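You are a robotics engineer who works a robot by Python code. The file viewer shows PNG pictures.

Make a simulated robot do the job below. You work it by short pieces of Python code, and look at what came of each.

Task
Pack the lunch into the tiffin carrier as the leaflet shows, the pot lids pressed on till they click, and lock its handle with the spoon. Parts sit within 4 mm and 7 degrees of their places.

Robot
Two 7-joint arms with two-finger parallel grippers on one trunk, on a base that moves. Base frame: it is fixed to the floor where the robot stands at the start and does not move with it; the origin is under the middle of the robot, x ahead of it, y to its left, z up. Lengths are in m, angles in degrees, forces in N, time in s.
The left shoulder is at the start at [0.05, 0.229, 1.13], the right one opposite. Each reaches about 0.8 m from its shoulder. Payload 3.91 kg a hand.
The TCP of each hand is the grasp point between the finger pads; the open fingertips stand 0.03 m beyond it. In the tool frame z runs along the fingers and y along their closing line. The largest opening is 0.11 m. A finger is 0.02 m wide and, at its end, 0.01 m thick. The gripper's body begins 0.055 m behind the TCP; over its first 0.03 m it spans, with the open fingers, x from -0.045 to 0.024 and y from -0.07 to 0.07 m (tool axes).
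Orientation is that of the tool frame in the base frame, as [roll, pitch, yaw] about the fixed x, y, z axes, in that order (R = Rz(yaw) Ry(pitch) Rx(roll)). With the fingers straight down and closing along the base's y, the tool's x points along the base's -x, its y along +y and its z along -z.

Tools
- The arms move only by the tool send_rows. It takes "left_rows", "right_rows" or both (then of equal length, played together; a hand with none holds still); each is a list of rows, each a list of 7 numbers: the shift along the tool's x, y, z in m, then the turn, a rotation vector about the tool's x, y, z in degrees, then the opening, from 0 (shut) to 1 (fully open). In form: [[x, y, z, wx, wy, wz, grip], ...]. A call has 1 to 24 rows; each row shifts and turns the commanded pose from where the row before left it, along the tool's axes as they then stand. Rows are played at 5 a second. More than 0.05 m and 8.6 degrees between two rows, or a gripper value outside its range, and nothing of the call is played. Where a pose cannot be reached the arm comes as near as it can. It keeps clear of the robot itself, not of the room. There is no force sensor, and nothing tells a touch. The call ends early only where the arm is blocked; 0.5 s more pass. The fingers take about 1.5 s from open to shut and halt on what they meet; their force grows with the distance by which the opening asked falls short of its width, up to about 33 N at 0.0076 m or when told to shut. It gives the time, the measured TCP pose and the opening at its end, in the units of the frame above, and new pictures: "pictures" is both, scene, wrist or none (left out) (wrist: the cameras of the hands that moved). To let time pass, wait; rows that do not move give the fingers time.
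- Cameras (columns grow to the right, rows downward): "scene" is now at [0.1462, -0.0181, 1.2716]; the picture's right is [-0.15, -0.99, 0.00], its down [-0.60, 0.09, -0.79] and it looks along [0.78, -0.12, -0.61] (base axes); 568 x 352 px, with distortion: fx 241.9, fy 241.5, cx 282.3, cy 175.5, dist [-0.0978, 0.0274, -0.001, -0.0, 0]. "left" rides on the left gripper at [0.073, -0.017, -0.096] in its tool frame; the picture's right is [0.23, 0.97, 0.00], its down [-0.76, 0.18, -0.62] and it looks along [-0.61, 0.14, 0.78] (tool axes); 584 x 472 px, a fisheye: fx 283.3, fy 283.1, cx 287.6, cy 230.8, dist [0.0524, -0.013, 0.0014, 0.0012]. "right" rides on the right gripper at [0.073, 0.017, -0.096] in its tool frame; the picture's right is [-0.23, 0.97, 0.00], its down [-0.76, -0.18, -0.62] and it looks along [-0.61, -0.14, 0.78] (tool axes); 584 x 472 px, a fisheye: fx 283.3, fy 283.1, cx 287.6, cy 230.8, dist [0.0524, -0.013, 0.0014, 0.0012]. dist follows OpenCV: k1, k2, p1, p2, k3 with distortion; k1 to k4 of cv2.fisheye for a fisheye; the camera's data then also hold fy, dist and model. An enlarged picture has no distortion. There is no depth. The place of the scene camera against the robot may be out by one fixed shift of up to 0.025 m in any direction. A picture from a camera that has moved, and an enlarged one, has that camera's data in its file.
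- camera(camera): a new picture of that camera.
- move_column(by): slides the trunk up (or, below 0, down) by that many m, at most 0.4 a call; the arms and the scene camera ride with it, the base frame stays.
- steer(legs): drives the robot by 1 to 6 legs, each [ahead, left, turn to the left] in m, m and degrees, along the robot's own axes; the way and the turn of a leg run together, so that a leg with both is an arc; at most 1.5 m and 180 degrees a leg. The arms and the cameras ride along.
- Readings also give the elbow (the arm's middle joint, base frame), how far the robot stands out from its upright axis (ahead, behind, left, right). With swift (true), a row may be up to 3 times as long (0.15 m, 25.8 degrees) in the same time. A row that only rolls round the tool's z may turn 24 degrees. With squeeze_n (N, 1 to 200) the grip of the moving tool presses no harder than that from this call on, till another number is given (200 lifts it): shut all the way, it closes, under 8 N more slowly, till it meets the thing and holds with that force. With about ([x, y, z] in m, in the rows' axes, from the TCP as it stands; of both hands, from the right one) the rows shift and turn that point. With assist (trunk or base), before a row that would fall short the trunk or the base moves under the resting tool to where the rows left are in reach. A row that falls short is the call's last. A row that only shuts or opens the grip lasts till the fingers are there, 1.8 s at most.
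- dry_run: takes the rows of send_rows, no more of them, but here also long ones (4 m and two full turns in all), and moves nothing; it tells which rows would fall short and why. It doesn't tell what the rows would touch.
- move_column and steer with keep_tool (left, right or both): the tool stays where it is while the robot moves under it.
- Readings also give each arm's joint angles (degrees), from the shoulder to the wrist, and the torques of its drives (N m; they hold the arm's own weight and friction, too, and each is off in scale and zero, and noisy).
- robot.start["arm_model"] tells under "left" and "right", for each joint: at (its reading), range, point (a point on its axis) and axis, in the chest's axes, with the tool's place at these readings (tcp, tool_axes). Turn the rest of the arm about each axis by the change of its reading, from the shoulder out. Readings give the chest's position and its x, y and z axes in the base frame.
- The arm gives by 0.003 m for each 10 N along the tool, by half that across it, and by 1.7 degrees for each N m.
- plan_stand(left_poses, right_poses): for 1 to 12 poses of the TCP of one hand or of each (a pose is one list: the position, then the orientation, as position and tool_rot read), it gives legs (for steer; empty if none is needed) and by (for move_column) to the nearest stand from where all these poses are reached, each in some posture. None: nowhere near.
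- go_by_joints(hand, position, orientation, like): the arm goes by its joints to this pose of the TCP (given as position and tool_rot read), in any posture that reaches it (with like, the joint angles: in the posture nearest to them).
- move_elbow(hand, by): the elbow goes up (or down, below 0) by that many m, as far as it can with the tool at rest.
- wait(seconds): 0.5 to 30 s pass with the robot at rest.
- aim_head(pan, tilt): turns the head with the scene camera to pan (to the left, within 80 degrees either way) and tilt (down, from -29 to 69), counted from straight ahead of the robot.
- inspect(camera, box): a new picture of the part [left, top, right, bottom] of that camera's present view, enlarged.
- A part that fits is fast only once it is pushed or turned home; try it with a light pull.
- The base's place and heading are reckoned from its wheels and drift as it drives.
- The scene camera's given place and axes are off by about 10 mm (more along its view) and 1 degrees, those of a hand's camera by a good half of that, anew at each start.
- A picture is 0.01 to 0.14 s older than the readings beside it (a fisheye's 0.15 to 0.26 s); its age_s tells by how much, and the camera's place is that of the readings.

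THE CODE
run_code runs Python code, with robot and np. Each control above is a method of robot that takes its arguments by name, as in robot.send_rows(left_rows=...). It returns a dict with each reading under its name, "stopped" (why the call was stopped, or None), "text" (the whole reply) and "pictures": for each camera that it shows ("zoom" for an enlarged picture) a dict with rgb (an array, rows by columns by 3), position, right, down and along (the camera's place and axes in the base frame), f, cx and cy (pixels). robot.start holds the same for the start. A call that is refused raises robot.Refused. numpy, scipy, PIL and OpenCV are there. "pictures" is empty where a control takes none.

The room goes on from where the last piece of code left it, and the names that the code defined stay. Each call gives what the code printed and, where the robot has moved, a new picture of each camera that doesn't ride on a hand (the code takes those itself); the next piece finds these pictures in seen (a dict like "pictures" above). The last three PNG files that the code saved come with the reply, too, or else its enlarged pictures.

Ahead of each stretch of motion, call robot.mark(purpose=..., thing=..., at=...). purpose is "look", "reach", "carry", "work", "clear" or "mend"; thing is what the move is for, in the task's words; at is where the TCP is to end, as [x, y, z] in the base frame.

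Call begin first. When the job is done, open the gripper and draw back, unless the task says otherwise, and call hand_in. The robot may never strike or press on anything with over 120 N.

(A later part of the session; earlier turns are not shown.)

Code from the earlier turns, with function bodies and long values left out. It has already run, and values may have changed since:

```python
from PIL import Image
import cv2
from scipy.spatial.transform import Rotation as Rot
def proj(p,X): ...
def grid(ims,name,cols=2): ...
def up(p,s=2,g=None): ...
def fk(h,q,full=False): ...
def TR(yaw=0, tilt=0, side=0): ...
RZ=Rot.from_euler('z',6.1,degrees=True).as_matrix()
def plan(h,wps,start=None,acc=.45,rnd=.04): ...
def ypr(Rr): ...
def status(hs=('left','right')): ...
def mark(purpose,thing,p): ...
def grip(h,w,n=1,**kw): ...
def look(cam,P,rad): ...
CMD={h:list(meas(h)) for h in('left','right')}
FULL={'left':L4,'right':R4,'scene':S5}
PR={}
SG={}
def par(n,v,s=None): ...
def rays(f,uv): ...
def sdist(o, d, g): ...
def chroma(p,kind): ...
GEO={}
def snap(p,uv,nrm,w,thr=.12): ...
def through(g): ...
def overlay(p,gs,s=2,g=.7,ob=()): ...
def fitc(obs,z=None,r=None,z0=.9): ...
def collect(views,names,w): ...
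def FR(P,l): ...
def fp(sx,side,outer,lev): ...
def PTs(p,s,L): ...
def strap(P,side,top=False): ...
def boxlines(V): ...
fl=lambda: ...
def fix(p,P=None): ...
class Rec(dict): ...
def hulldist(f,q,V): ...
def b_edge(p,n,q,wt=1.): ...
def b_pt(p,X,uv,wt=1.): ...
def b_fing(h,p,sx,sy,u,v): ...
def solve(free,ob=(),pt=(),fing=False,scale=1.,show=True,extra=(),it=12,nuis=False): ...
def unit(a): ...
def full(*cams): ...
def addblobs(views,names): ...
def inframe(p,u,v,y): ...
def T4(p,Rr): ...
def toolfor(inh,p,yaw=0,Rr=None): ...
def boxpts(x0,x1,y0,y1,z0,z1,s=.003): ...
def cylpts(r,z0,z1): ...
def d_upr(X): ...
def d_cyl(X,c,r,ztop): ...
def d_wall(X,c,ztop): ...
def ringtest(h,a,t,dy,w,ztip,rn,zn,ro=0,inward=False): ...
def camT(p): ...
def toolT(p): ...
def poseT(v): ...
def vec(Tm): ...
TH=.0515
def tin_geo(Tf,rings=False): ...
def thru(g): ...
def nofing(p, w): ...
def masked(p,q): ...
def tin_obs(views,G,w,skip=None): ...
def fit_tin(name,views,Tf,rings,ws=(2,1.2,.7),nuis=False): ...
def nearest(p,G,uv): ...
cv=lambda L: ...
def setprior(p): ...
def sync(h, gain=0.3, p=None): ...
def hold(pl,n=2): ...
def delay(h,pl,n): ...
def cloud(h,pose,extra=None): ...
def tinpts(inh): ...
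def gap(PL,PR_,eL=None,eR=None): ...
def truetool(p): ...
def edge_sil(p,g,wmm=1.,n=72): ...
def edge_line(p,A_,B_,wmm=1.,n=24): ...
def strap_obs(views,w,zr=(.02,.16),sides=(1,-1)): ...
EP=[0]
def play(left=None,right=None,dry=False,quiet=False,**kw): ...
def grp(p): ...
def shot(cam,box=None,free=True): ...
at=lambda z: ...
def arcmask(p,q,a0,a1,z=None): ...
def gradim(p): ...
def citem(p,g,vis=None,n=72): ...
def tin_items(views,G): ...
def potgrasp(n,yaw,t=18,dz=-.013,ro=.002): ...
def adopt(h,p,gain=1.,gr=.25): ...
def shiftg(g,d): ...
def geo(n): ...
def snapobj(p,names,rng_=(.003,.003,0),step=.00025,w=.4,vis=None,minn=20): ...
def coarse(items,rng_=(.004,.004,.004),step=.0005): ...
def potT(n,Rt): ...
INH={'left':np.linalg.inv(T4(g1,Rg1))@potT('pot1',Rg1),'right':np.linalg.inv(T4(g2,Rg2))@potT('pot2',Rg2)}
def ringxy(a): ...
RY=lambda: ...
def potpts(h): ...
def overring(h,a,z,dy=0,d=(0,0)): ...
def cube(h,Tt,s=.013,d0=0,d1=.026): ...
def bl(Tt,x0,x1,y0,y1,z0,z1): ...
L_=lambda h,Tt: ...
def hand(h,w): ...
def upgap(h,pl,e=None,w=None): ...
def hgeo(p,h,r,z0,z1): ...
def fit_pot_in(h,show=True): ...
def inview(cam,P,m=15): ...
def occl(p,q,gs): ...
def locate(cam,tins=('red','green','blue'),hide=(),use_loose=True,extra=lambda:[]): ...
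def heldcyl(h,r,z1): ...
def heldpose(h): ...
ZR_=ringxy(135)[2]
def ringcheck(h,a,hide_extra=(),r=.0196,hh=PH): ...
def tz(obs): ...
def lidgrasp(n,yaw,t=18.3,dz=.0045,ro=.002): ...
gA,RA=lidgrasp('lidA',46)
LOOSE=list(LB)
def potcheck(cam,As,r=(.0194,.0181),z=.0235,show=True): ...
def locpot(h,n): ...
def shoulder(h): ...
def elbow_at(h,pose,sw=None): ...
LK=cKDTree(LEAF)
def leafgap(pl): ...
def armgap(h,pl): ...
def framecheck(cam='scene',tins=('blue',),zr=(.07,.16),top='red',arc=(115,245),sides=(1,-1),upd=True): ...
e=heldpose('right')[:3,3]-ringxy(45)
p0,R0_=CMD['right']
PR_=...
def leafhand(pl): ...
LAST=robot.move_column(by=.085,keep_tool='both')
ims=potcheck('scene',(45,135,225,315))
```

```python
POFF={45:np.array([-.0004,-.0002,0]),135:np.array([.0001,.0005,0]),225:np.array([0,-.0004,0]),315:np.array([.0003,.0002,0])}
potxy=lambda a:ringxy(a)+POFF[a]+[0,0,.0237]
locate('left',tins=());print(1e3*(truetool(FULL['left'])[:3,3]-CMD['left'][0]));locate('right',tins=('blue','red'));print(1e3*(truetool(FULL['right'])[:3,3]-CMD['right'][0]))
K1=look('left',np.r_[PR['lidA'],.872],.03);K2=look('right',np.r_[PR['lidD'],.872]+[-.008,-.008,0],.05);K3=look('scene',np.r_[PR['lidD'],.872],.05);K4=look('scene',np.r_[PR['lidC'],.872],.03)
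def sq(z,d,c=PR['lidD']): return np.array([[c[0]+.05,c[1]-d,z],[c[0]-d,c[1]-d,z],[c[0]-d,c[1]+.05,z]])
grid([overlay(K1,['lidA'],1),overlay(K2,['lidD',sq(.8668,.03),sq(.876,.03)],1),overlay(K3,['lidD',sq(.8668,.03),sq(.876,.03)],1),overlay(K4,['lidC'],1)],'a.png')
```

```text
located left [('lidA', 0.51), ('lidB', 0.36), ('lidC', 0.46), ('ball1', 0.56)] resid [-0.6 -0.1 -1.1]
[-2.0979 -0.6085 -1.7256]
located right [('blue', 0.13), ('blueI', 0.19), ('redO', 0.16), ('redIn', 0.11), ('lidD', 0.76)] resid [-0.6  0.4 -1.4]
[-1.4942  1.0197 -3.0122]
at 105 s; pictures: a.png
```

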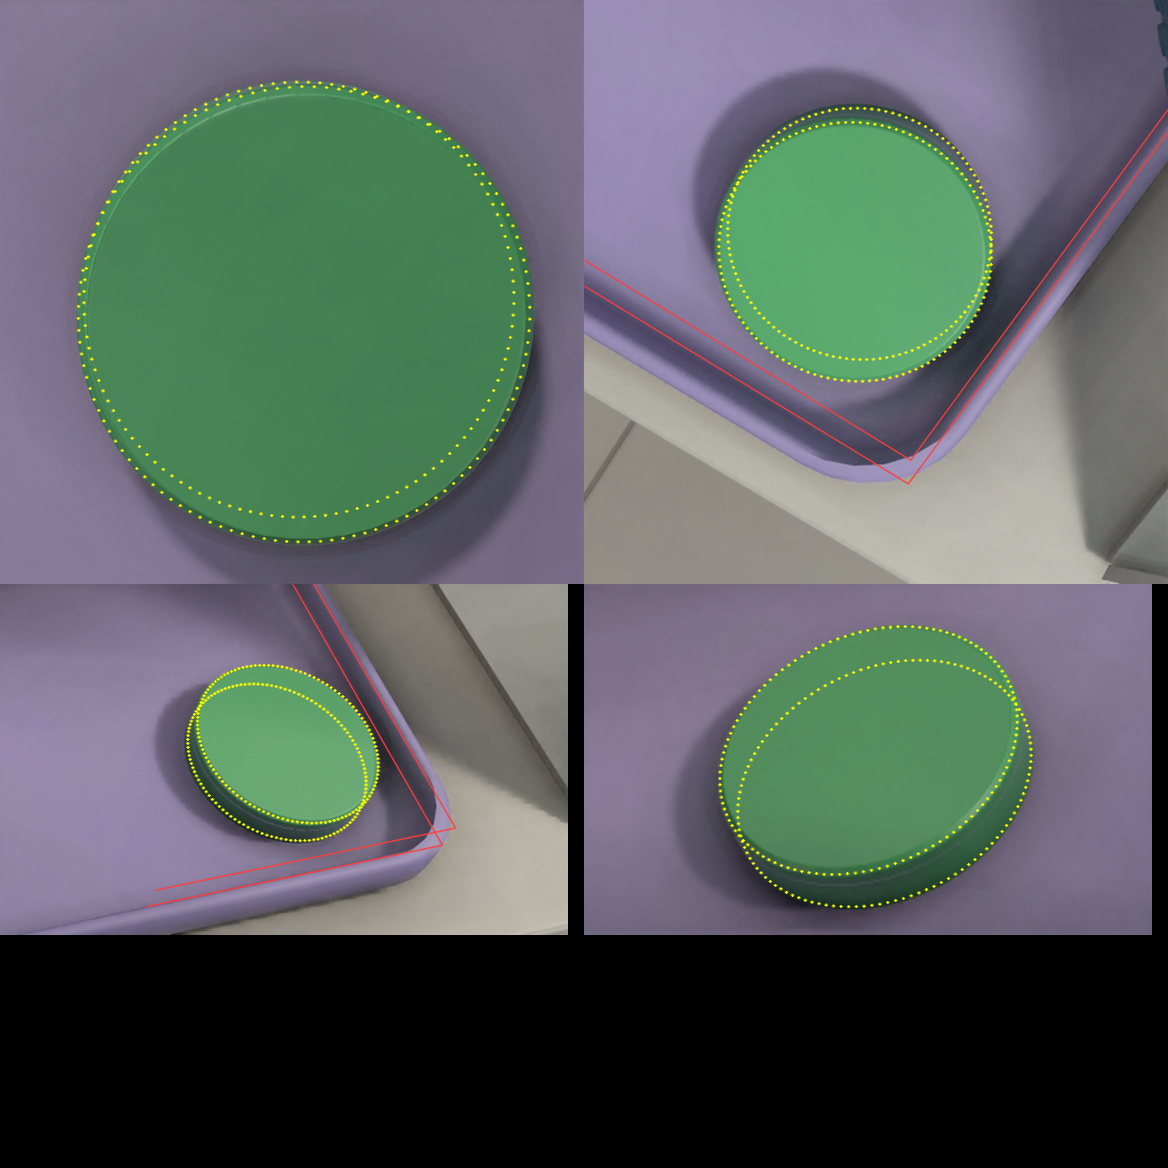

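```python
adopt('left',FULL['left'],.9,.4);adopt('right',FULL['right'],.9,.4)
LH=.0098;LR=.0222
gA,RA=lidgrasp('lidA',46,dz=.005)
mark('reach','pot lid',gA)
play(plan('left',[(gA+[0,0,.012],RA,.055,.08),(gA,RA,.053,.035)]),quiet=True);grip('left',0)
INH['left']=np.linalg.inv(T4(gA,RA))@potT('lidA',RA);LOOSE.remove('lidA')
def overpot(h,a,z,dy=0): c=potxy(a);return toolfor(INH[h],[c[0],c[1],z],a-180+RY()+dy)
def lidpts(h): X=cylpts(LR,0,.01);return X@INH[h][:3,:3].T+INH[h][:3,3]
hi=overpot('left',225,.992,1)
PL=plan('left',[(gA+[-.005,-.01,.09],RA,0,.14,.03),(np.array([.48,-.055,1.03]),hi[1],0,.2),(np.array([.485,-.15,1.029]),hi[1],0,.16),(*hi,0,.1)])
print(hi[0],upgap('left',PL,lidpts('left')));assert min(upgap('left',PL,lidpts('left')))>7
mark('carry','pot lid',overpot('left',225,.897,1)[0])
play(hold(PL))
full('left');Tt=T4(*CMD['left'])@INH['left'];K5=look('left',Tt[:3,3]+[0,0,.008],.03);par('held',np.zeros(6),[.002,.002,.0015,.02,.02,.001])
full('scene');K6=look('scene',Tt[:3,3]+[0,0,.008],.035)
grid([overlay(K5,[hgeo(K5,'left',LR,0,LH)(PR)],1),overlay(K6,[hgeo(K5,'left',LR,0,LH)(PR)],1)],'a.png')
```

```text
adopt left [-2.1 -0.6 -1.7] [-0.11 -0.04  0.16]
adopt right [-1.5  1.  -3. ] [ 0.03 -0.12  0.11]
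["left joints allow a turn about the tool's z of: [80.0, -280.0]"]
["left joints allow a turn about the tool's z of: [80.0, -280.0]"]
left [0.5083 0.0622 0.9018] [ 46.23 -18.4    0.09] err mm [-1.   0.4  1.5] deg [-0.14  0.    0.23] open 0.0444 q [84.3, 27.2, -111.5, 93.6, -77.0, 64.1, -87.4] elb [0.3787 0.3178 1.2042]
[ 0.5332 -0.1868  1.0255] [104, 106, 110, 101, 76, 51, 33, 19, 25, 22, 23, 22, 17, 10]
["left joints allow a turn about the tool's z of: [100.0, -230.0]"]
left [ 0.5302 -0.1903  1.0257] [ 46.23 -18.4    0.09] err mm [-3.  -3.5  0.2] deg [-0.14  0.   -0.08] open 0.0444 q [93.1, -11.2, -100.0, 71.8, -66.3, 73.7, -69.5] elb [0.4432 0.1217 1.2494]
at 111 s; pictures: scene, a.png
```

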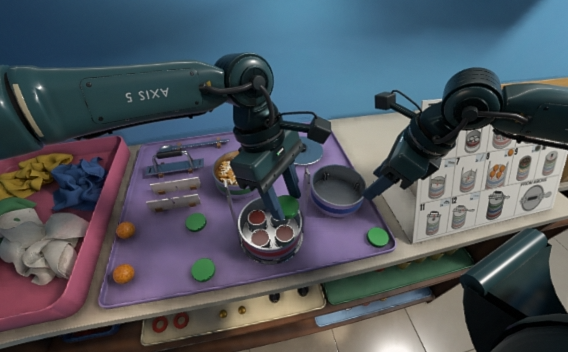

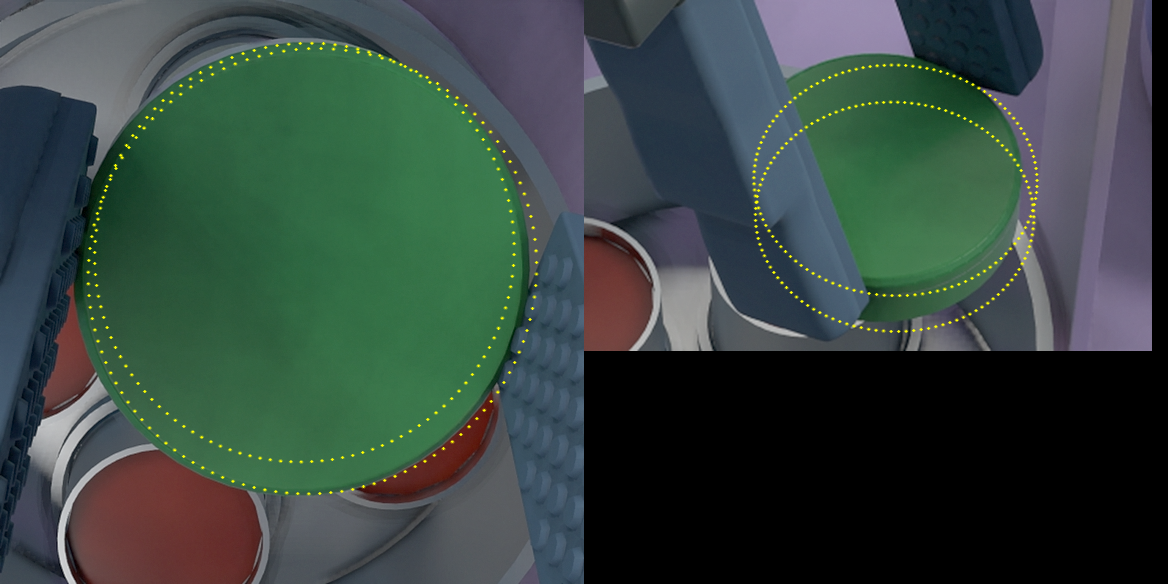

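```python
def greenedge(p,g,tol=.0025,n=90):
    m=(cv2.resize(chroma(p,'green'),None,fx=2,fy=2,interpolation=cv2.INTER_LINEAR)>0).astype(np.uint8);cs,_=cv2.findContours(m,cv2.RETR_EXTERNAL,cv2.CHAIN_APPROX_NONE)
    H,Wd=p['rgb'].shape[:2];q=(np.vstack([c[:,0] for c in cs if len(c)>60]).astype(float)+.5)/2-.5;q=q[(q[:,0]>2)&(q[:,1]>2)&(q[:,0]<Wd-3)&(q[:,1]<H-3)]
    q=q[np.abs(sdist(*rays(fix(p),q),g)[0])<tol];q=masked(p,q)
    return q[np.linspace(0,len(q)-1,min(n,len(q))).astype(int)] if len(q) else q
def scenemask(p,h,q):
    Tt=truetool(FULL[h]);b_,fg_=hand(h,LAST[h+'_opening']);f=fix(p);m=np.zeros(p['rgb'].shape[:2],np.uint8)
    for X in [fg_[(fg_[:,1]*s>0)&(fg_[:,2]>z0)&(fg_[:,2]<z1)] for s in(1,-1) for z0,z1 in((.001,1),(-1,.0021))]+[boxpts(-.024,.024,-.054,.054,-.105,-.055,.02),boxpts(-.045,0,-.018,.018,-.098,-.06,.02),cylpts(.04,-.14,-.105)]:
        cv2.fillConvexPoly(m,cv2.convexHull(np.clip(proj(f,X@Tt[:3,:3].T+Tt[:3,3]),-2e4,2e4).astype(np.int32)),1)
    m=cv2.dilate(m,np.ones((9,9),np.uint8));return q[m[q[:,1].astype(int),q[:,0].astype(int)]==0] if len(q) else q
LR=.0225
def fit_lid_in(h,scene=True):
    Tt=truetool(FULL[h])@INH[h];p=look(h,Tt[:3,3]+[0,0,.008],.03);par('held',np.zeros(6),[.002,.002,.001,.03,.03,.001]);g=hgeo(p,h,LR,.0004,LH-.0004)
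    if scene: full('scene');ps=look('scene',Tt[:3,3]+[0,0,.008],.035)
    for tol in(.003,.0012,.0006):
        ob=[(p,g,greenedge(p,g(PR),tol))]
        if scene and tol<.002:
            q=scenemask(ps,h,greenedge(ps,g(PR),tol*2.5))
            if len(q)>10: ob.append((ps,g,q))
        rs=solve(['held'],ob,show=False,scale=1.5)
    print('in hand',h,np.round(1e3*PR['held'][:3],1),np.round(np.degrees(PR['held'][3:5]),1),[round(float(np.median(abs(r))),2) for r in rs])
    ims=[overlay(o[0],[g(PR)],1,ob=ob) for o in ob];INH[h]=INH[h]@poseT(PR['held']);PR['held'][:]=0;return ims
def potlm(h,As,hide):
    def ex():
        ob=[]
        for a in As:
            if inview(h,potxy(a),5):
                p=look(h,potxy(a),.028);gs=[lambda P,rr=rr,a=a:('c',potxy(a)[:2],potxy(a)[2],potxy(a)[2],rr) for rr in(.0194,.0181)]
                vis=lambda f,X:np.all([sdist(f['position'],(X-f['position'])/np.linalg.norm(X-f['position'],axis=1)[:,None],g)[0]>.001 for g in hide],0)&thru(geo('redIn'))(f,X)
                ob+=snapobj(p,gs,(.003,.003,0),.0003,.35,vis=vis,minn=14)
        return ob
    return ex
OPEN=[45,135,225,315]
hide=[heldcyl('left',.024,LH)];locate('scene');ps,ob=locate('left',hide=hide,tins=('red',),use_loose=False,extra=potlm('left',OPEN,hide))
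ims=fit_lid_in('left');Tt=heldpose('left');print('lid - pot rim',1e3*(Tt[:3,3]-potxy(225)),Rot.from_matrix(Tt[:3,:3]).as_euler('xyz',degrees=True),'true-CMD',1e3*(truetool(FULL['left'])[:3,3]-CMD['left'][0]))
grid(ims,'a.png')
```

```text
located scene [('redO', 0.16), ('redIn', 0.16), ('green', 0.05), ('greenI', 0.09), ('blue', 0.07), ('blueI', 0.09), ('lidB', 0.19), ('lidC', 0.22), ('lidD', 0.48), ('ball1', 0.14), ('ball2', 0.27)] resid [-0.7  0.4  0.2]
located left [('redO', 0.26), ('redIn', 0.25), ('*', 0.09), ('*', 0.12)] resid [ 0.8  2.7 -0.7]
in hand left [ 0.4 -1.  -0.1] [ 0.4 -2.7] [0.23, 0.25]
lid - pot rim [-1.2732 -0.1196 86.0454] [ 0.4178 -2.5632 46.1807] true-CMD [-2.1763  0.3374 -0.7015]
at 111 s; pictures: a.png
```

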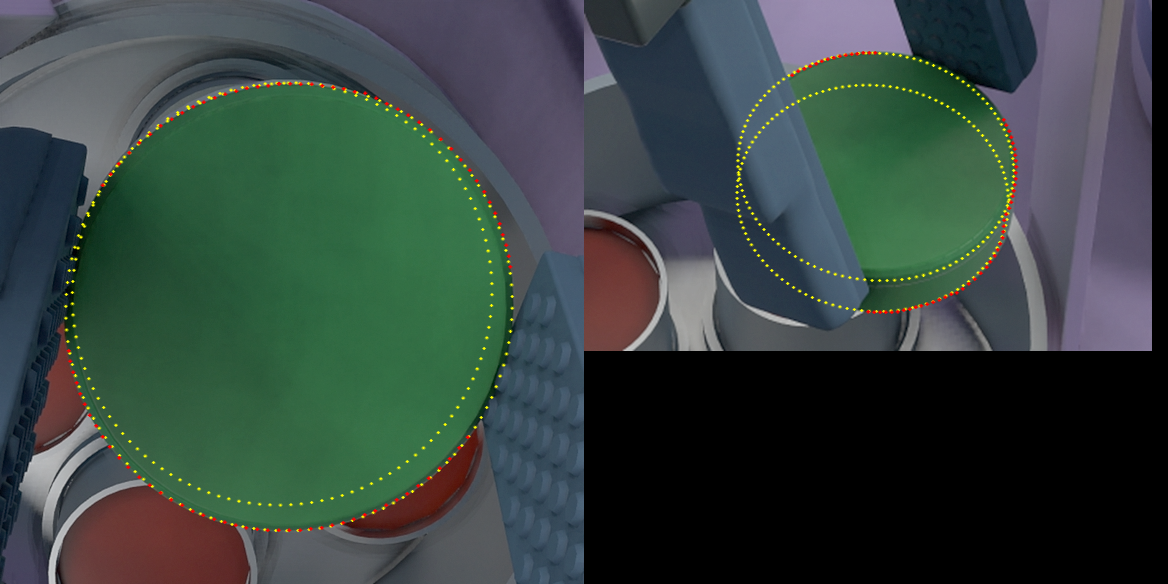

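```python
def halftilt(h,keep=.5):
    Tt=T4(*CMD[h])@INH[h];zz=Tt[:3,2];w=np.cross(zz,[0,0,1.]);Tt[:3,:3]=Rot.from_rotvec(w*(1-keep)).as_matrix()@Tt[:3,:3];INH[h]=np.linalg.inv(T4(*CMD[h]))@Tt
adopt('left',FULL['left'],.6,.3);halftilt('left')
ZP=potxy(225)[2]
PL=plan('left',[(*overpot('left',225,.982,1),0,.04,.003),(*overpot('left',225,ZP+.004,1),0,.07)]);print(ypr(PL[-1][1]),upgap('left',PL+[(*overpot('left',225,ZP-.009,1),0)]))
play(hold(PL,3))
def lidcheck(h,a,scene=True):
    full(h);hide=[heldcyl(h,.024,LH)]
    if scene: locate('scene',tins=('blue',))
    ps,ob=locate(h,hide=hide,tins=('red',),use_loose=False,extra=potlm(h,[x for x in OPEN if x!=a],hide))
    keep=INH[h].copy();ims=fit_lid_in(h,scene);Tt=heldpose(h);e=Tt[:3,3]-potxy(a)
    print('lid - pot rim',np.round(1e3*e,1),np.round(Rot.from_matrix(Tt[:3,:3]).as_euler('xyz',degrees=True),1),'true-CMD',np.round(1e3*(truetool(FULL[h])[:3,3]-CMD[h][0]),1),LAST[h+'_joint torques'])
    grid(ims+[overlay(ps[0][0],ps[0][1]+[('c',potxy(x)[:2],ZP,ZP,.0194) for x in OPEN],1,ob=ob)],'a.png',3);return e,keep
e,keep=lidcheck('left',225)
```

```text
adopt left [-2.2  0.3 -0.7] [-0.09  0.05 -0.12]
[ 46.32 -19.65   0.21] [10, 10, 10, 9, 8, 8, 8, 8]
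["left joints allow a turn about the tool's z of: [100.0, -260.0]"]
left [ 0.5332 -0.1856  0.9429] [ 46.3  -19.5    0.27] err mm [0.5 0.2 0.3] deg [ 0.07 -0.15 -0.01] open 0.0444 q [83.9, -12.3, -105.4, 67.2, -70.8, 67.9, -73.8] elb [0.4399 0.1189 1.2015]
located scene [('blue', 0.03), ('blueI', 0.06), ('lidB', 0.23), ('lidC', 0.21), ('lidD', 0.48), ('ball1', 0.14), ('ball2', 0.26), ('ball3', 0.06)] resid [-1.2 -0.   0.1]
located left [('redO', 0.07), ('redIn', 0.14), ('*', 0.43), ('*', 0.1), ('*', 0.71), ('*', 0.41)] resid [0.5 0.9 0.3]
in hand left [ 0.   0.1 -0.1] [ 0.6 -0.9] [0.23, 0.25]
lid - pot rim [0.8 1.4 4.4] [ 0.6 -1.2 46.2] true-CMD [0.8 1.2 0.5] [11.29, -0.09, 4.95, 0.01, 0.21, -0.06, -0.02]
at 114 s; pictures: scene, a.png
```

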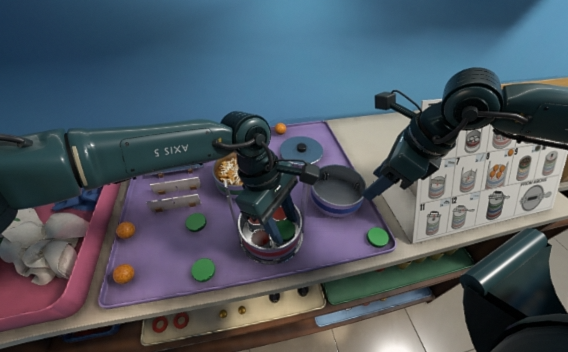

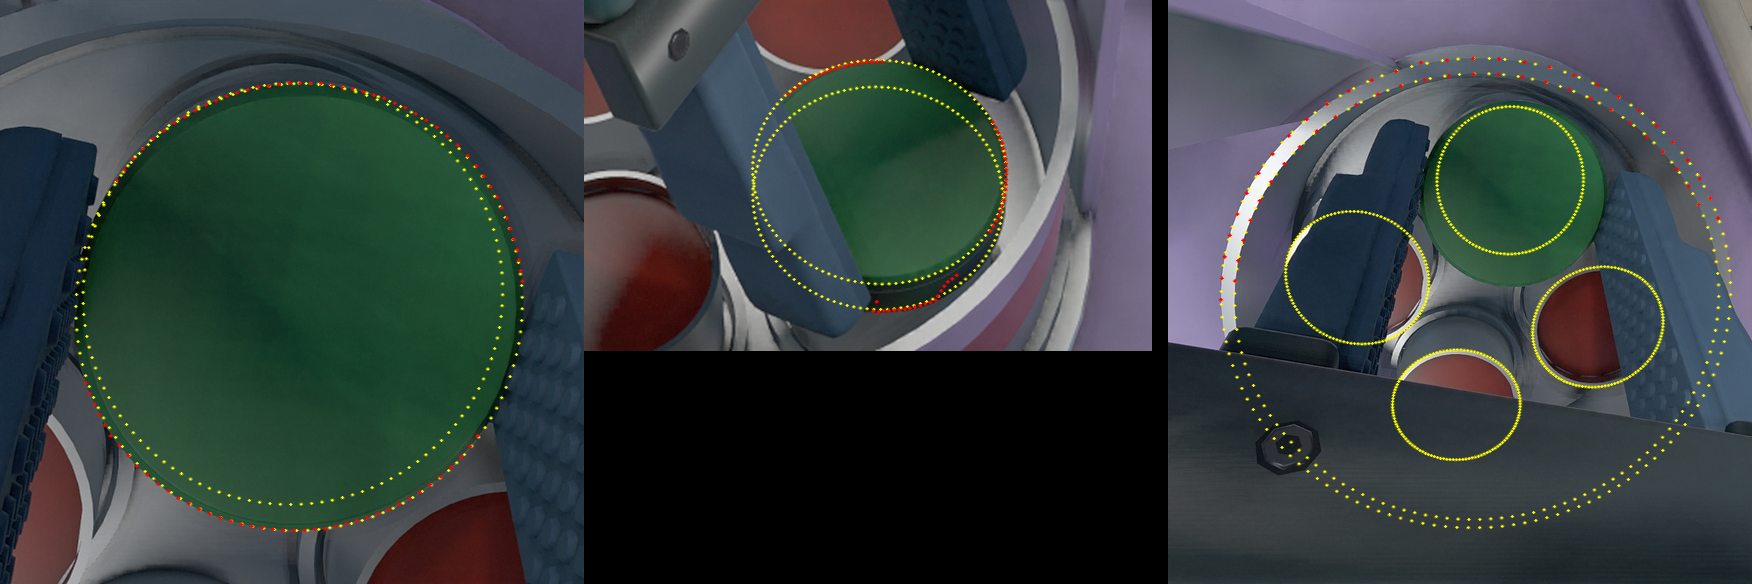

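```python
def nudge(h,steps,n=3,**kw):
    p0,R0_=CMD[h];return play(**{h:hold(plan(h,[(p0+np.array(d),R0_,None,v,.001) for d,v in steps]),n)},**kw)
adopt('left',FULL['left'],1,0)
mark('work','pot lid',CMD['left'][0]+[0,0,-.012])
nudge('left',[([-.85*e[0],-.85*e[1],-.002],.012),([-.85*e[0],-.85*e[1],-e[2]-.0045],.015)])
e,keep=lidcheck('left',225)
```

```text
adopt left [0.8 1.2 0.5] [ 0.18 -0.18 -0.13]
["left joints allow a turn about the tool's z of: [100.0, -260.0]"]
left [ 0.5319 -0.1872  0.9355] [ 46.17 -19.5    0.18] err mm [-0.9 -1.4  1.3] deg [ 0.13 -0.08 -0.15] open 0.0444 q [82.9, -12.9, -106.0, 66.0, -71.2, 67.5, -74.3] elb [0.439  0.1134 1.1941]
located scene [('blue', 0.04), ('blueI', 0.06), ('lidB', 0.27), ('lidC', 0.21), ('lidD', 0.54), ('ball1', 0.14), ('ball2', 0.29), ('ball3', 0.05)] resid [-1.2 -0.1  0. ]
located left [('redO', 0.17), ('redIn', 0.17), ('*', 0.43), ('*', 0.31), ('*', 0.71), ('*', 0.36)] resid [ 0.9  0.4 -0.5]
in hand left [ 0.1  0.  -0.1] [ 0.7 -0.4] [0.29, 0.25]
lid - pot rim [ 0.9 -0.3 -4.7] [ 1.3 -1.6 46.1] true-CMD [ 0.7 -0.7 -0. ] [12.0, 0.78, 4.5, 0.43, 0.18, -0.29, -0.01]
at 115 s; pictures: scene, a.png
```

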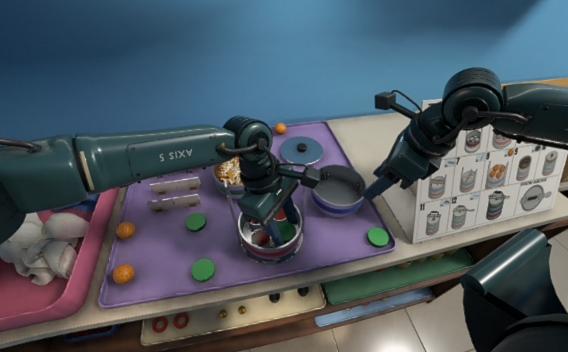

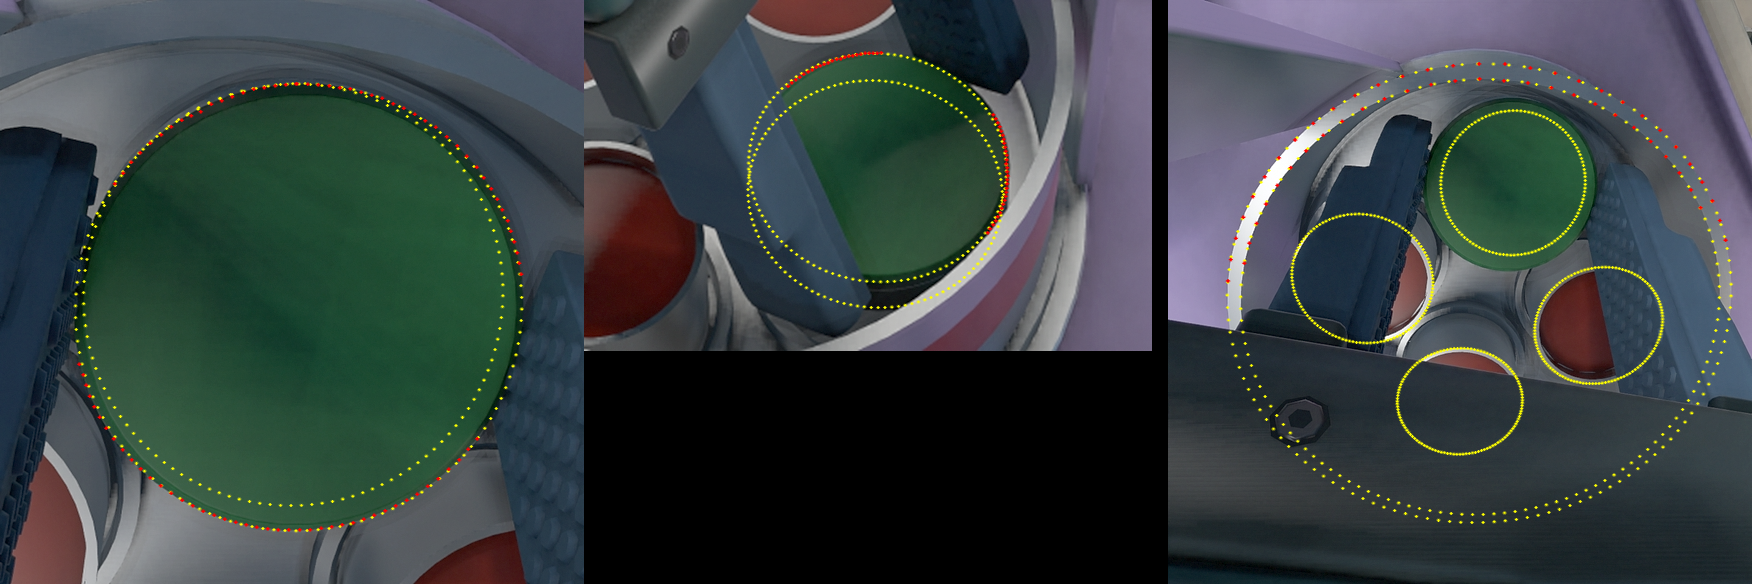

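```python
def force(h,tq,tq0):
    q=np.radians(LAST[h+'_joint angles']);x,Rr,Ps,As=fk(h,q,True);J=np.cross(As,x-Ps);ax=RZ.T@np.array(LAST['chest axes']).T
    w=np.array([1,1,1,1,2,2,0.])[:,None];return np.round(ax@np.linalg.lstsq(J*w,(np.array(tq)-tq0)*w[:,0],rcond=None)[0],1)
TQ0=np.array(LAST['left_joint torques'])
nudge('left',[([-.0003,0,-.005],.01)])
e,keep=lidcheck('left',225);print('force',force('left',LAST['left_joint torques'],TQ0))
```

```text
["left joints allow a turn about the tool's z of: [100.0, -260.0]"]
left [ 0.532  -0.1883  0.9318] [ 46.23 -19.4    0.09] err mm [-0.5 -2.5  2.6] deg [ 0.27 -0.08 -0.08] open 0.0444 q [82.5, -13.1, -106.2, 65.5, -71.3, 67.4, -74.4] elb [0.4369 0.112  1.1969]
located scene [('blue', 0.04), ('blueI', 0.06), ('lidB', 0.27), ('lidC', 0.21), ('lidD', 0.44), ('ball1', 0.14), ('ball2', 0.3), ('ball3', 0.05)] resid [-1.2 -0.1  0. ]
located left [('redO', 0.13), ('redIn', 0.18), ('*', 0.41), ('*', 0.4), ('*', 0.56), ('*', 0.33)] resid [1.  1.2 0.2]
in hand left [-0.  -0.   0.3] [ 0.1 -0.1] [0.2, 0.4]
lid - pot rim [ 0.6  0.1 -7.3] [ 1.5 -1.7 46. ] true-CMD [ 0.8 -0.3  2. ] [10.76, -0.71, 4.3, 0.24, 0.08, -0.7, -0.03]
force [ 0.7 -3.5 -3.7]
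at 116 s; pictures: scene, a.png
```

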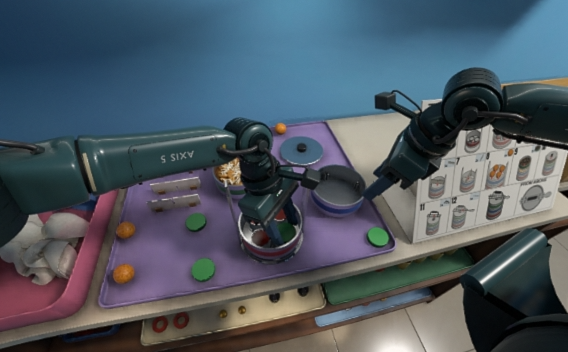

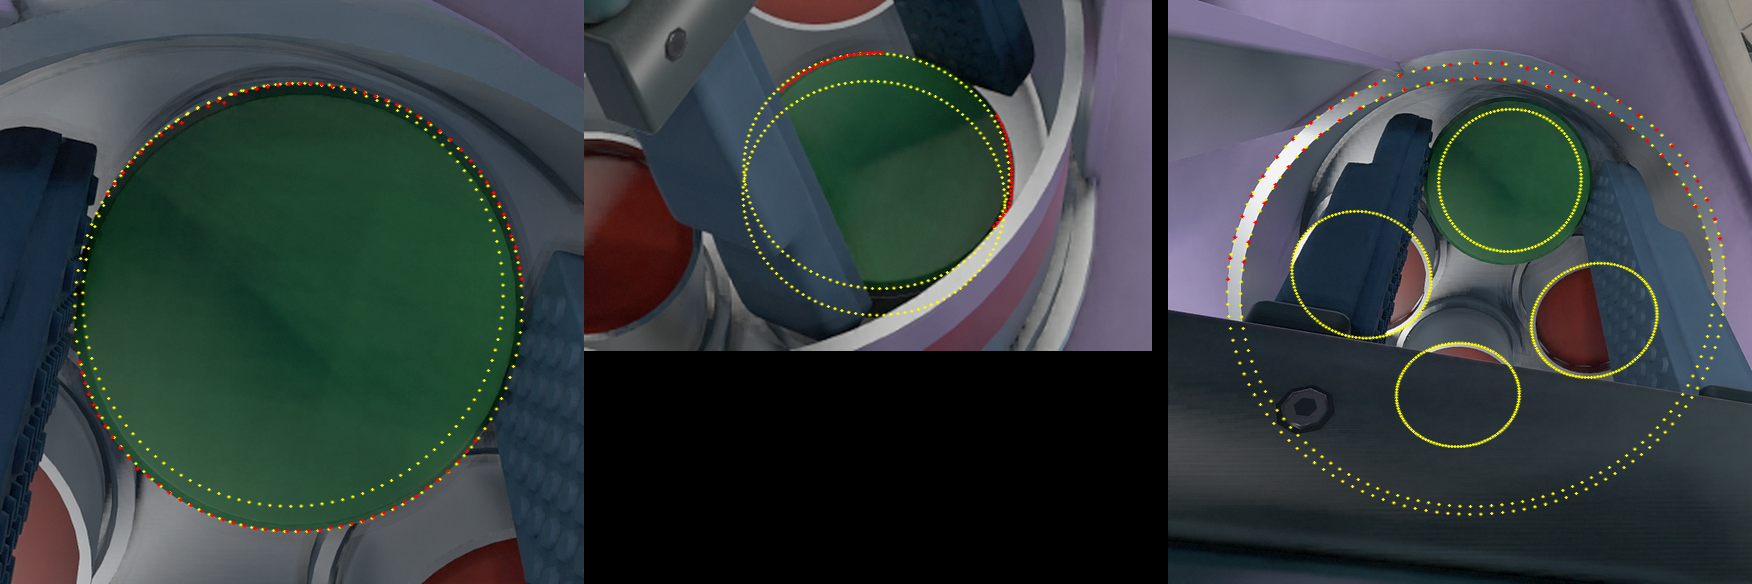

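```python
nudge('left',[([0,0,-.005],.01)])
e,keep=lidcheck('left',225);print('force',force('left',LAST['left_joint torques'],TQ0))
full('right');Q1=look('right',potxy(225)+[0,0,-.01],.035);Q2=look('scene',potxy(225)+[0,0,-.005],.04);grid([up(Q1,1.3,.55),up(Q2,1.3,.55)],'b.png')
```

```text
["left joints allow a turn about the tool's z of: [90.0, -260.0]"]
left [ 0.532  -0.1881  0.9317] [ 46.4  -19.6    0.27] err mm [-0.5 -2.3  7.5] deg [-0.   -0.08  0.09] open 0.0444 q [82.4, -13.0, -106.1, 65.5, -71.3, 67.4, -74.7] elb [0.4421 0.1126 1.1937]
located scene [('blue', 0.03), ('blueI', 0.07), ('lidB', 0.23), ('lidC', 0.21), ('lidD', 0.44), ('ball1', 0.14), ('ball2', 0.28), ('ball3', 0.07)] resid [-1.2 -0.1  0. ]
located left [('redO', 0.15), ('redIn', 0.12), ('*', 0.43), ('*', 0.27), ('*', 0.86), ('*', 0.52)] resid [ 0.6  2.1 -0.5]
in hand left [ 0.   0.  -0.1] [ 0.1 -0.1] [0.23, 0.37]
lid - pot rim [ 0.6  0.2 -7.4] [ 1.5 -1.6 46.1] true-CMD [ 0.8 -0.1  6.9] [8.42, 0.22, 2.46, -0.11, -0.34, -0.5, 0.01]
force [  0.9  -3.  -10.3]
at 118 s; pictures: scene, a.png, b.png
```

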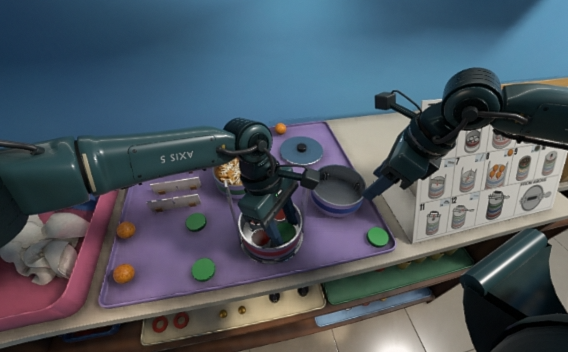

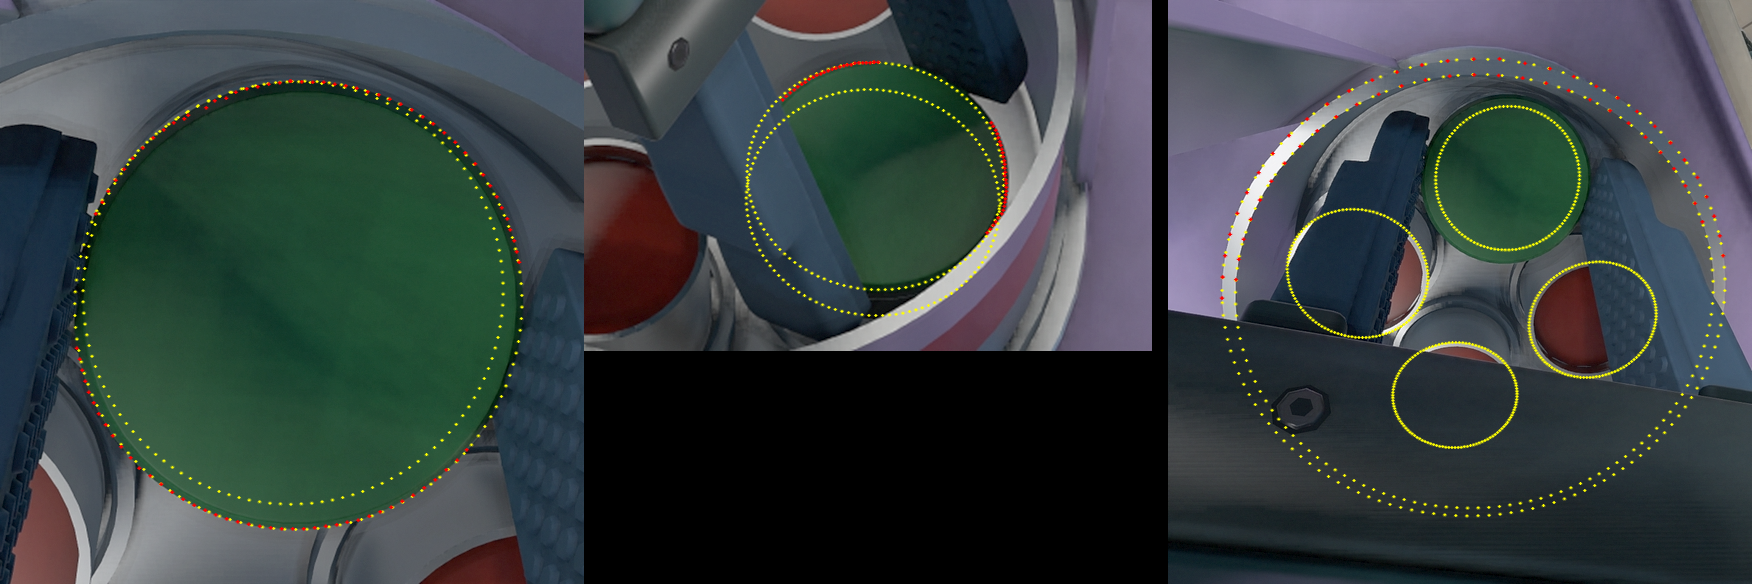

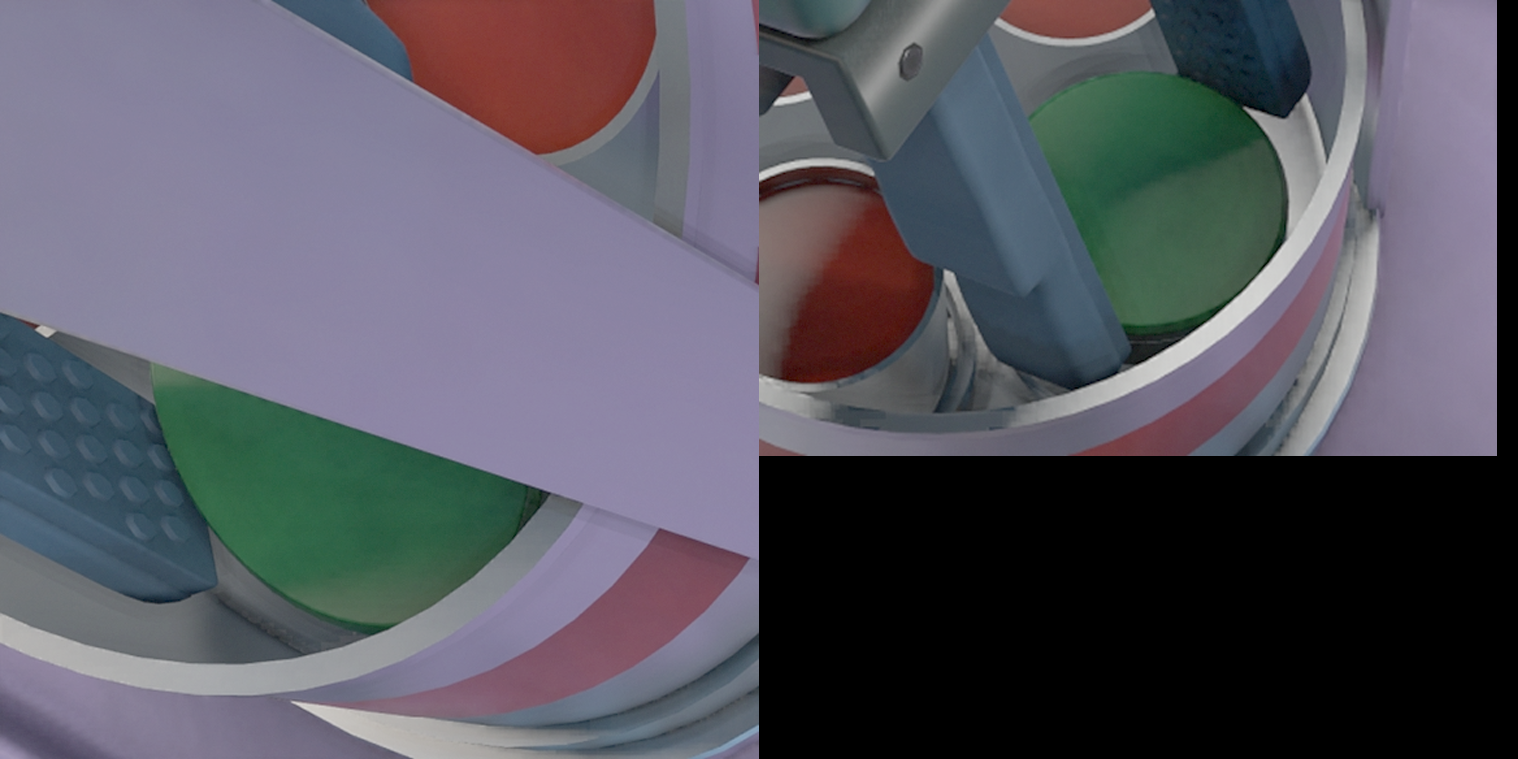

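```python
nudge('left',[([0,0,-.006],.012)])
e,keep=lidcheck('left',225);print('force',force('left',LAST['left_joint torques'],TQ0))
```

```text
["left joints allow a turn about the tool's z of: [90.0, -260.0]"]
left [ 0.531  -0.1879  0.9309] [ 46.27 -20.     0.44] err mm [-1.4 -2.1 12.7] deg [-0.42  0.07 -0.05] open 0.0445 q [82.0, -13.0, -106.0, 65.1, -71.2, 67.2, -75.2] elb [0.4367 0.1129 1.1905]
located scene [('blue', 0.04), ('blueI', 0.06), ('lidB', 0.24), ('lidC', 0.17), ('lidD', 0.46), ('ball1', 0.14), ('ball2', 0.28), ('ball3', 0.07)] resid [-1.2 -0.1  0.2]
located left [('redO', 0.12), ('redIn', 0.11), ('*', 0.31), ('*', 0.38), ('*', 0.7), ('*', 0.58)] resid [ 1.4  2.  -0.5]
in hand left [0.  0.  1.1] [ 0.2 -0.2] [0.14, 0.44]
lid - pot rim [ 0.6  0.  -7.5] [ 1.5 -1.5 46.1] true-CMD [ 0.9 -0.  11.7] [5.57, 1.23, -0.17, -0.95, -1.15, -0.42, -0.01]
force [  2.4  -3.1 -19.9]
at 119 s; pictures: scene, a.png
```

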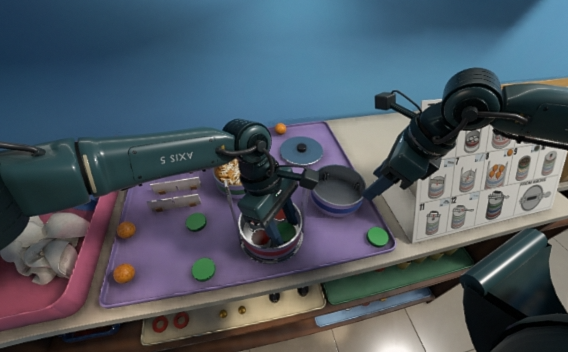

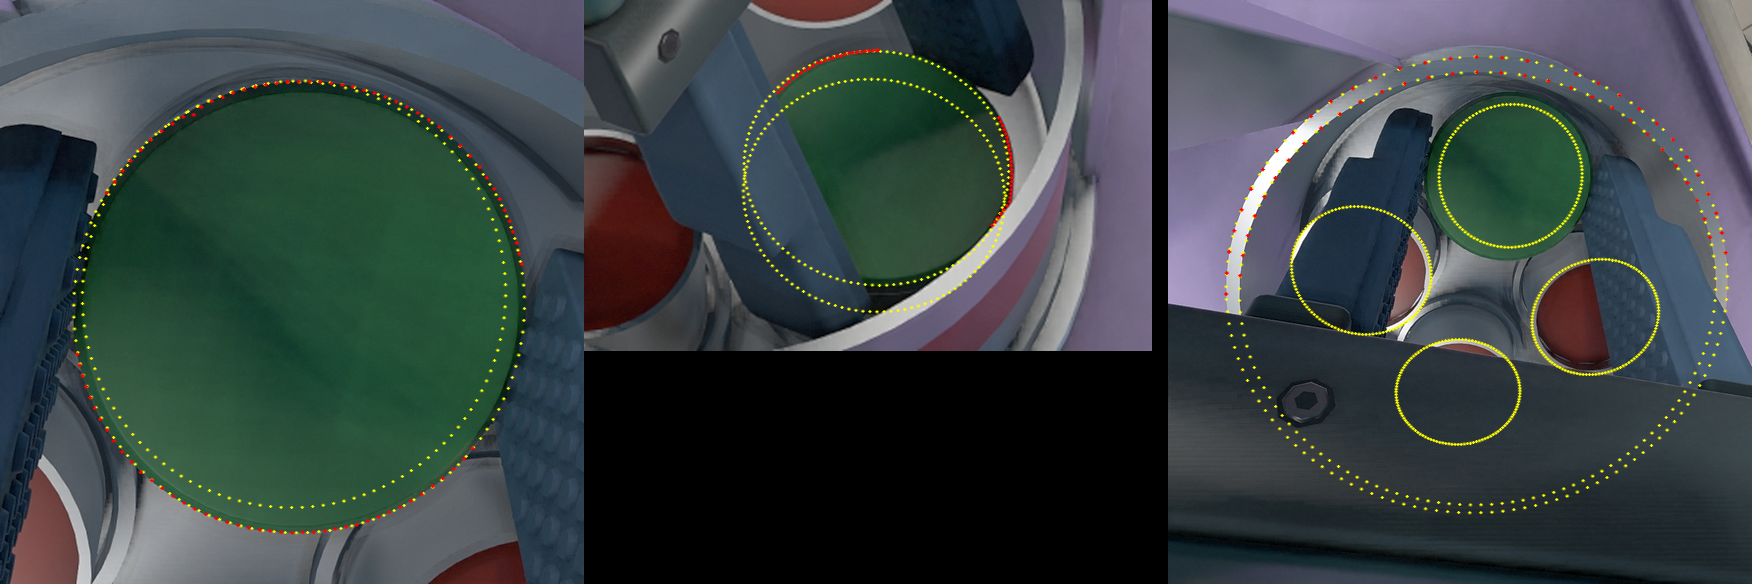

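```python
p0,R0_=CMD['left'];mark('clear','pot lid',p0+[0,0,.105])
p1=p0+[0,0,.0112]
play(plan('left',[(p1,R0_,0,.03)])+[(p1,R0_,.05/.11)],quiet=True);OPEN.remove(225)
gC,RC=lidgrasp('lidC',180,18.3,.005)
PL=plan('left',[(p1+[0,0,.098],R0_,None,.1,.012),(np.array([.48,-.14,1.035]),TR(50,-19),None,.2,.02),(np.array([.49,-.02,1.035]),TR(85,-18.3),.055,.22),(gC+[-.01,0,.085],TR(165,-18.3),.056,.24,.03),(gC+[0,0,.035],RC,.056,.12)])
print(upgap('left',PL),armgap('left',PL))
INc=np.linalg.inv(T4(gC,RC))@potT('lidC',RC);c=potxy(45);hi=toolfor(INc,[c[0],c[1],.995],225+RY());lo=toolfor(INc,[c[0],c[1],.885],225+RY())
P2=plan('left',[(gC+[.005,-.01,.11],TR(190,-18.3),0,.25),(np.array([.63,-.13,1.033]),hi[1],0,.25),(*hi,0,.25),(*lo,0,.25)],start=(gC,RC))
print(upgap('left',P2,w=.0445),armgap('left',P2));play(PL+[(gC,RC,0)]+P2,dry=True)
```

```text
["left joints allow a turn about the tool's z of: [100.0, -260.0]"]
[8, 8, 8, 8, 9, 24, 27, 29, 12, 19, 34, 53, 62, 68, 64, 56, 48, 46, 43, 40, 40, 43, 42, 41, 39, 38] [81, 100, 119, 138, 155, 161, 164, 170, 178, 191, 206, 217, 217, 213, 208, 203, 196, 189, 181, 173, 165, 156, 145, 133, 121, 115]
[35, 30, 24, 27, 13, 20, 22, 11, 8, 5, 5, 5] [102, 116, 144, 152, 150, 158, 168, 170, 147, 104, 78, 68]
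every row is in reach
at 120 s; pictures: scene
```

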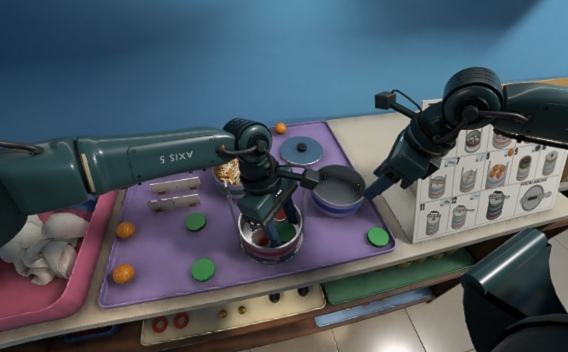

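```python
mark('reach','pot lid',gC)
play(hold(PL))
def seatedlid(a,cam='scene'):
    par('pp',np.r_[potxy(a)[:2],ZP-.0074],[.003]*3);g=lambda P:('c',P['pp'][:2],P['pp'][2]+.0004,P['pp'][2]+LH-.0004,LR);p=look(cam,PR['pp']+[0,0,.006],.032)
    others=[('c',potxy(x)[:2],ZP-.0074,ZP+.0024,LR) for x in(45,135,225,315) if x not in OPEN and x!=a]
    for tol in(.002,.0008):
        q=greenedge(p,g(PR),tol);o,d=rays(fix(p),q);X=o+d*((PR['redT'][2]+TH-o[2])/d[:,2])[:,None];q=occl(p,q[np.hypot(*(X[:,:2]-PR['redT'][:2]).T)<.06],others);solve(['pp'],[(p,g,q)],show=False)
    print(a,'lid - pot rim',np.round(1e3*(PR['pp']-potxy(a)),1),len(q));return overlay(p,[g(PR)],1,ob=[(p,g,q)])
locate('scene');im=seatedlid(225);ims=potcheck('scene',(45,135,315))
locate('left',tins=('green',));print(1e3*(truetool(FULL['left'])[:3,3]-CMD['left'][0]));grid([im]+ims,'a.png')
```

```text
["left joints allow a turn about the tool's z of: [250.0, -130.0]"]
left [ 0.6035 -0.0061  0.9379] [-179.96  -18.3    -0.18] err mm [-0.8 -1.   2.6] deg [-0.19 -0.    0.04] open 0.0552 q [98.3, 7.0, -122.8, 92.9, -103.4, 52.7, 79.5] elb [0.4247 0.2191 1.2743]
located scene [('redO', 0.15), ('redIn', 0.15), ('green', 0.06), ('greenI', 0.11), ('blue', 0.08), ('blueI', 0.11), ('lidB', 0.2), ('lidC', 0.18), ('lidD', 0.52), ('ball1', 0.13), ('ball2', 0.36), ('ball3', 0.08), ('ball4', 0.18)] resid [-1.1  1.   0.1]
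225 lid - pot rim [ 0.4 -0.3 -6.9] 83
45 rim - ring [-1.  -0.3 24.1]
135 rim - ring [-0.4  0.3 23.6]
315 rim - ring [-0.2  0.1 24.1]
located left [('green', 0.08), ('greenI', 0.08), ('lidC', 0.84), ('ball2', 0.31)] resid [-1.6 -2.8  0.5]
[-2.3804 -3.6239  2.0472]
at 126 s; pictures: scene, a.png
```

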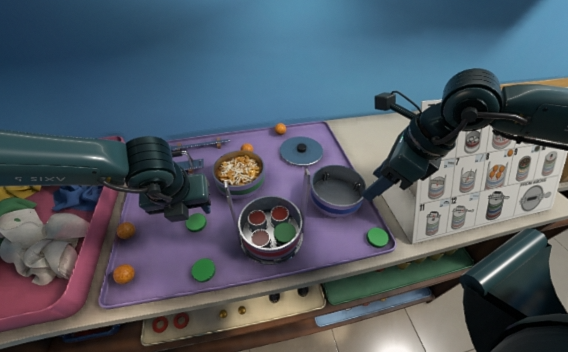

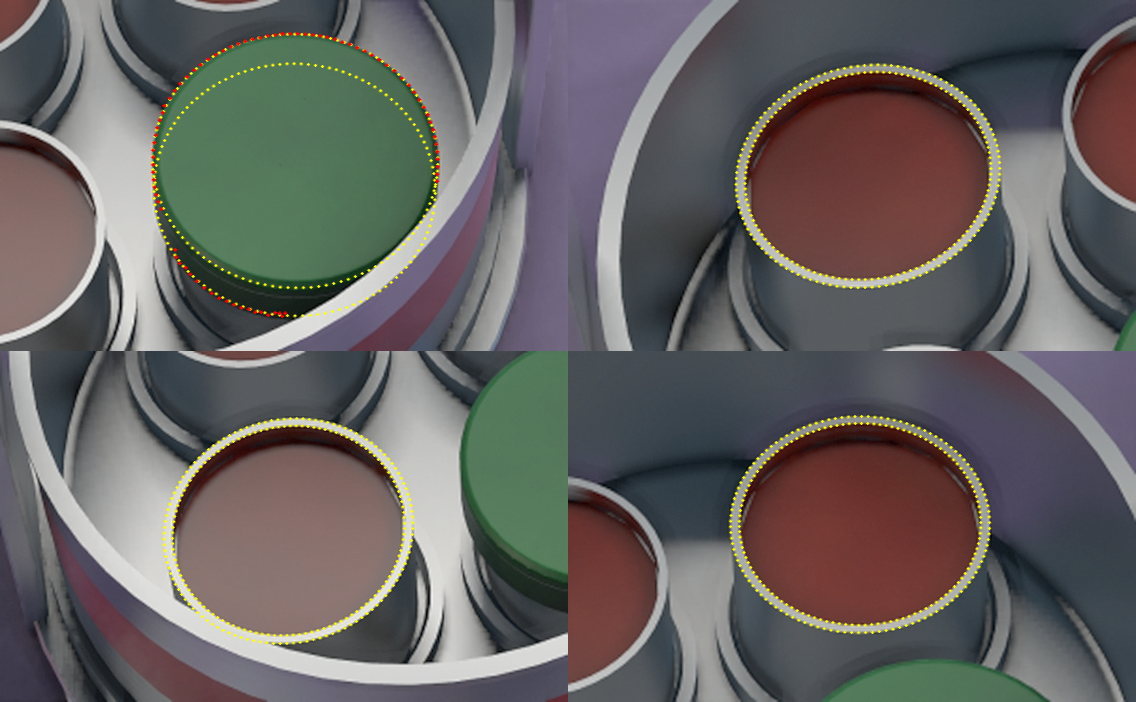

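```python
print(INH['left'][:3,3],INH['right'][:3,3])
LOG=[]
_locate=locate
def locate(cam,*a,**k):
    ps,ob=_locate(cam,*a,**k)
    if cam!='scene': LOG.extend(ob)
    return ps,ob
ps,ob=locate('left',tins=('green',))
p=look('left',np.r_[PR['lidC'],.872],.03)
grid([FULL['left']['rgb'],overlay(p,['lidC'],1),overlay(ps[0][0],ps[0][1],1,ob=ob)],'a.png',3)
print(np.degrees(camT(p)[:3,:3]@PR[grp(p)][3:]),toolT(p)[:3,3]-CMD['left'][0])
```

```text
[-0.0036 -0.0009  0.033 ] [-0.0072 -0.0003  0.0449]
located left [('green', 0.08), ('greenI', 0.07), ('lidC', 0.7), ('ball2', 0.27)] resid [-1.6 -2.8  0.5]
[-0.0492  0.0053  0.0286] [-0.0017 -0.0012  0.0024]
at 126 s; pictures: a.png
```

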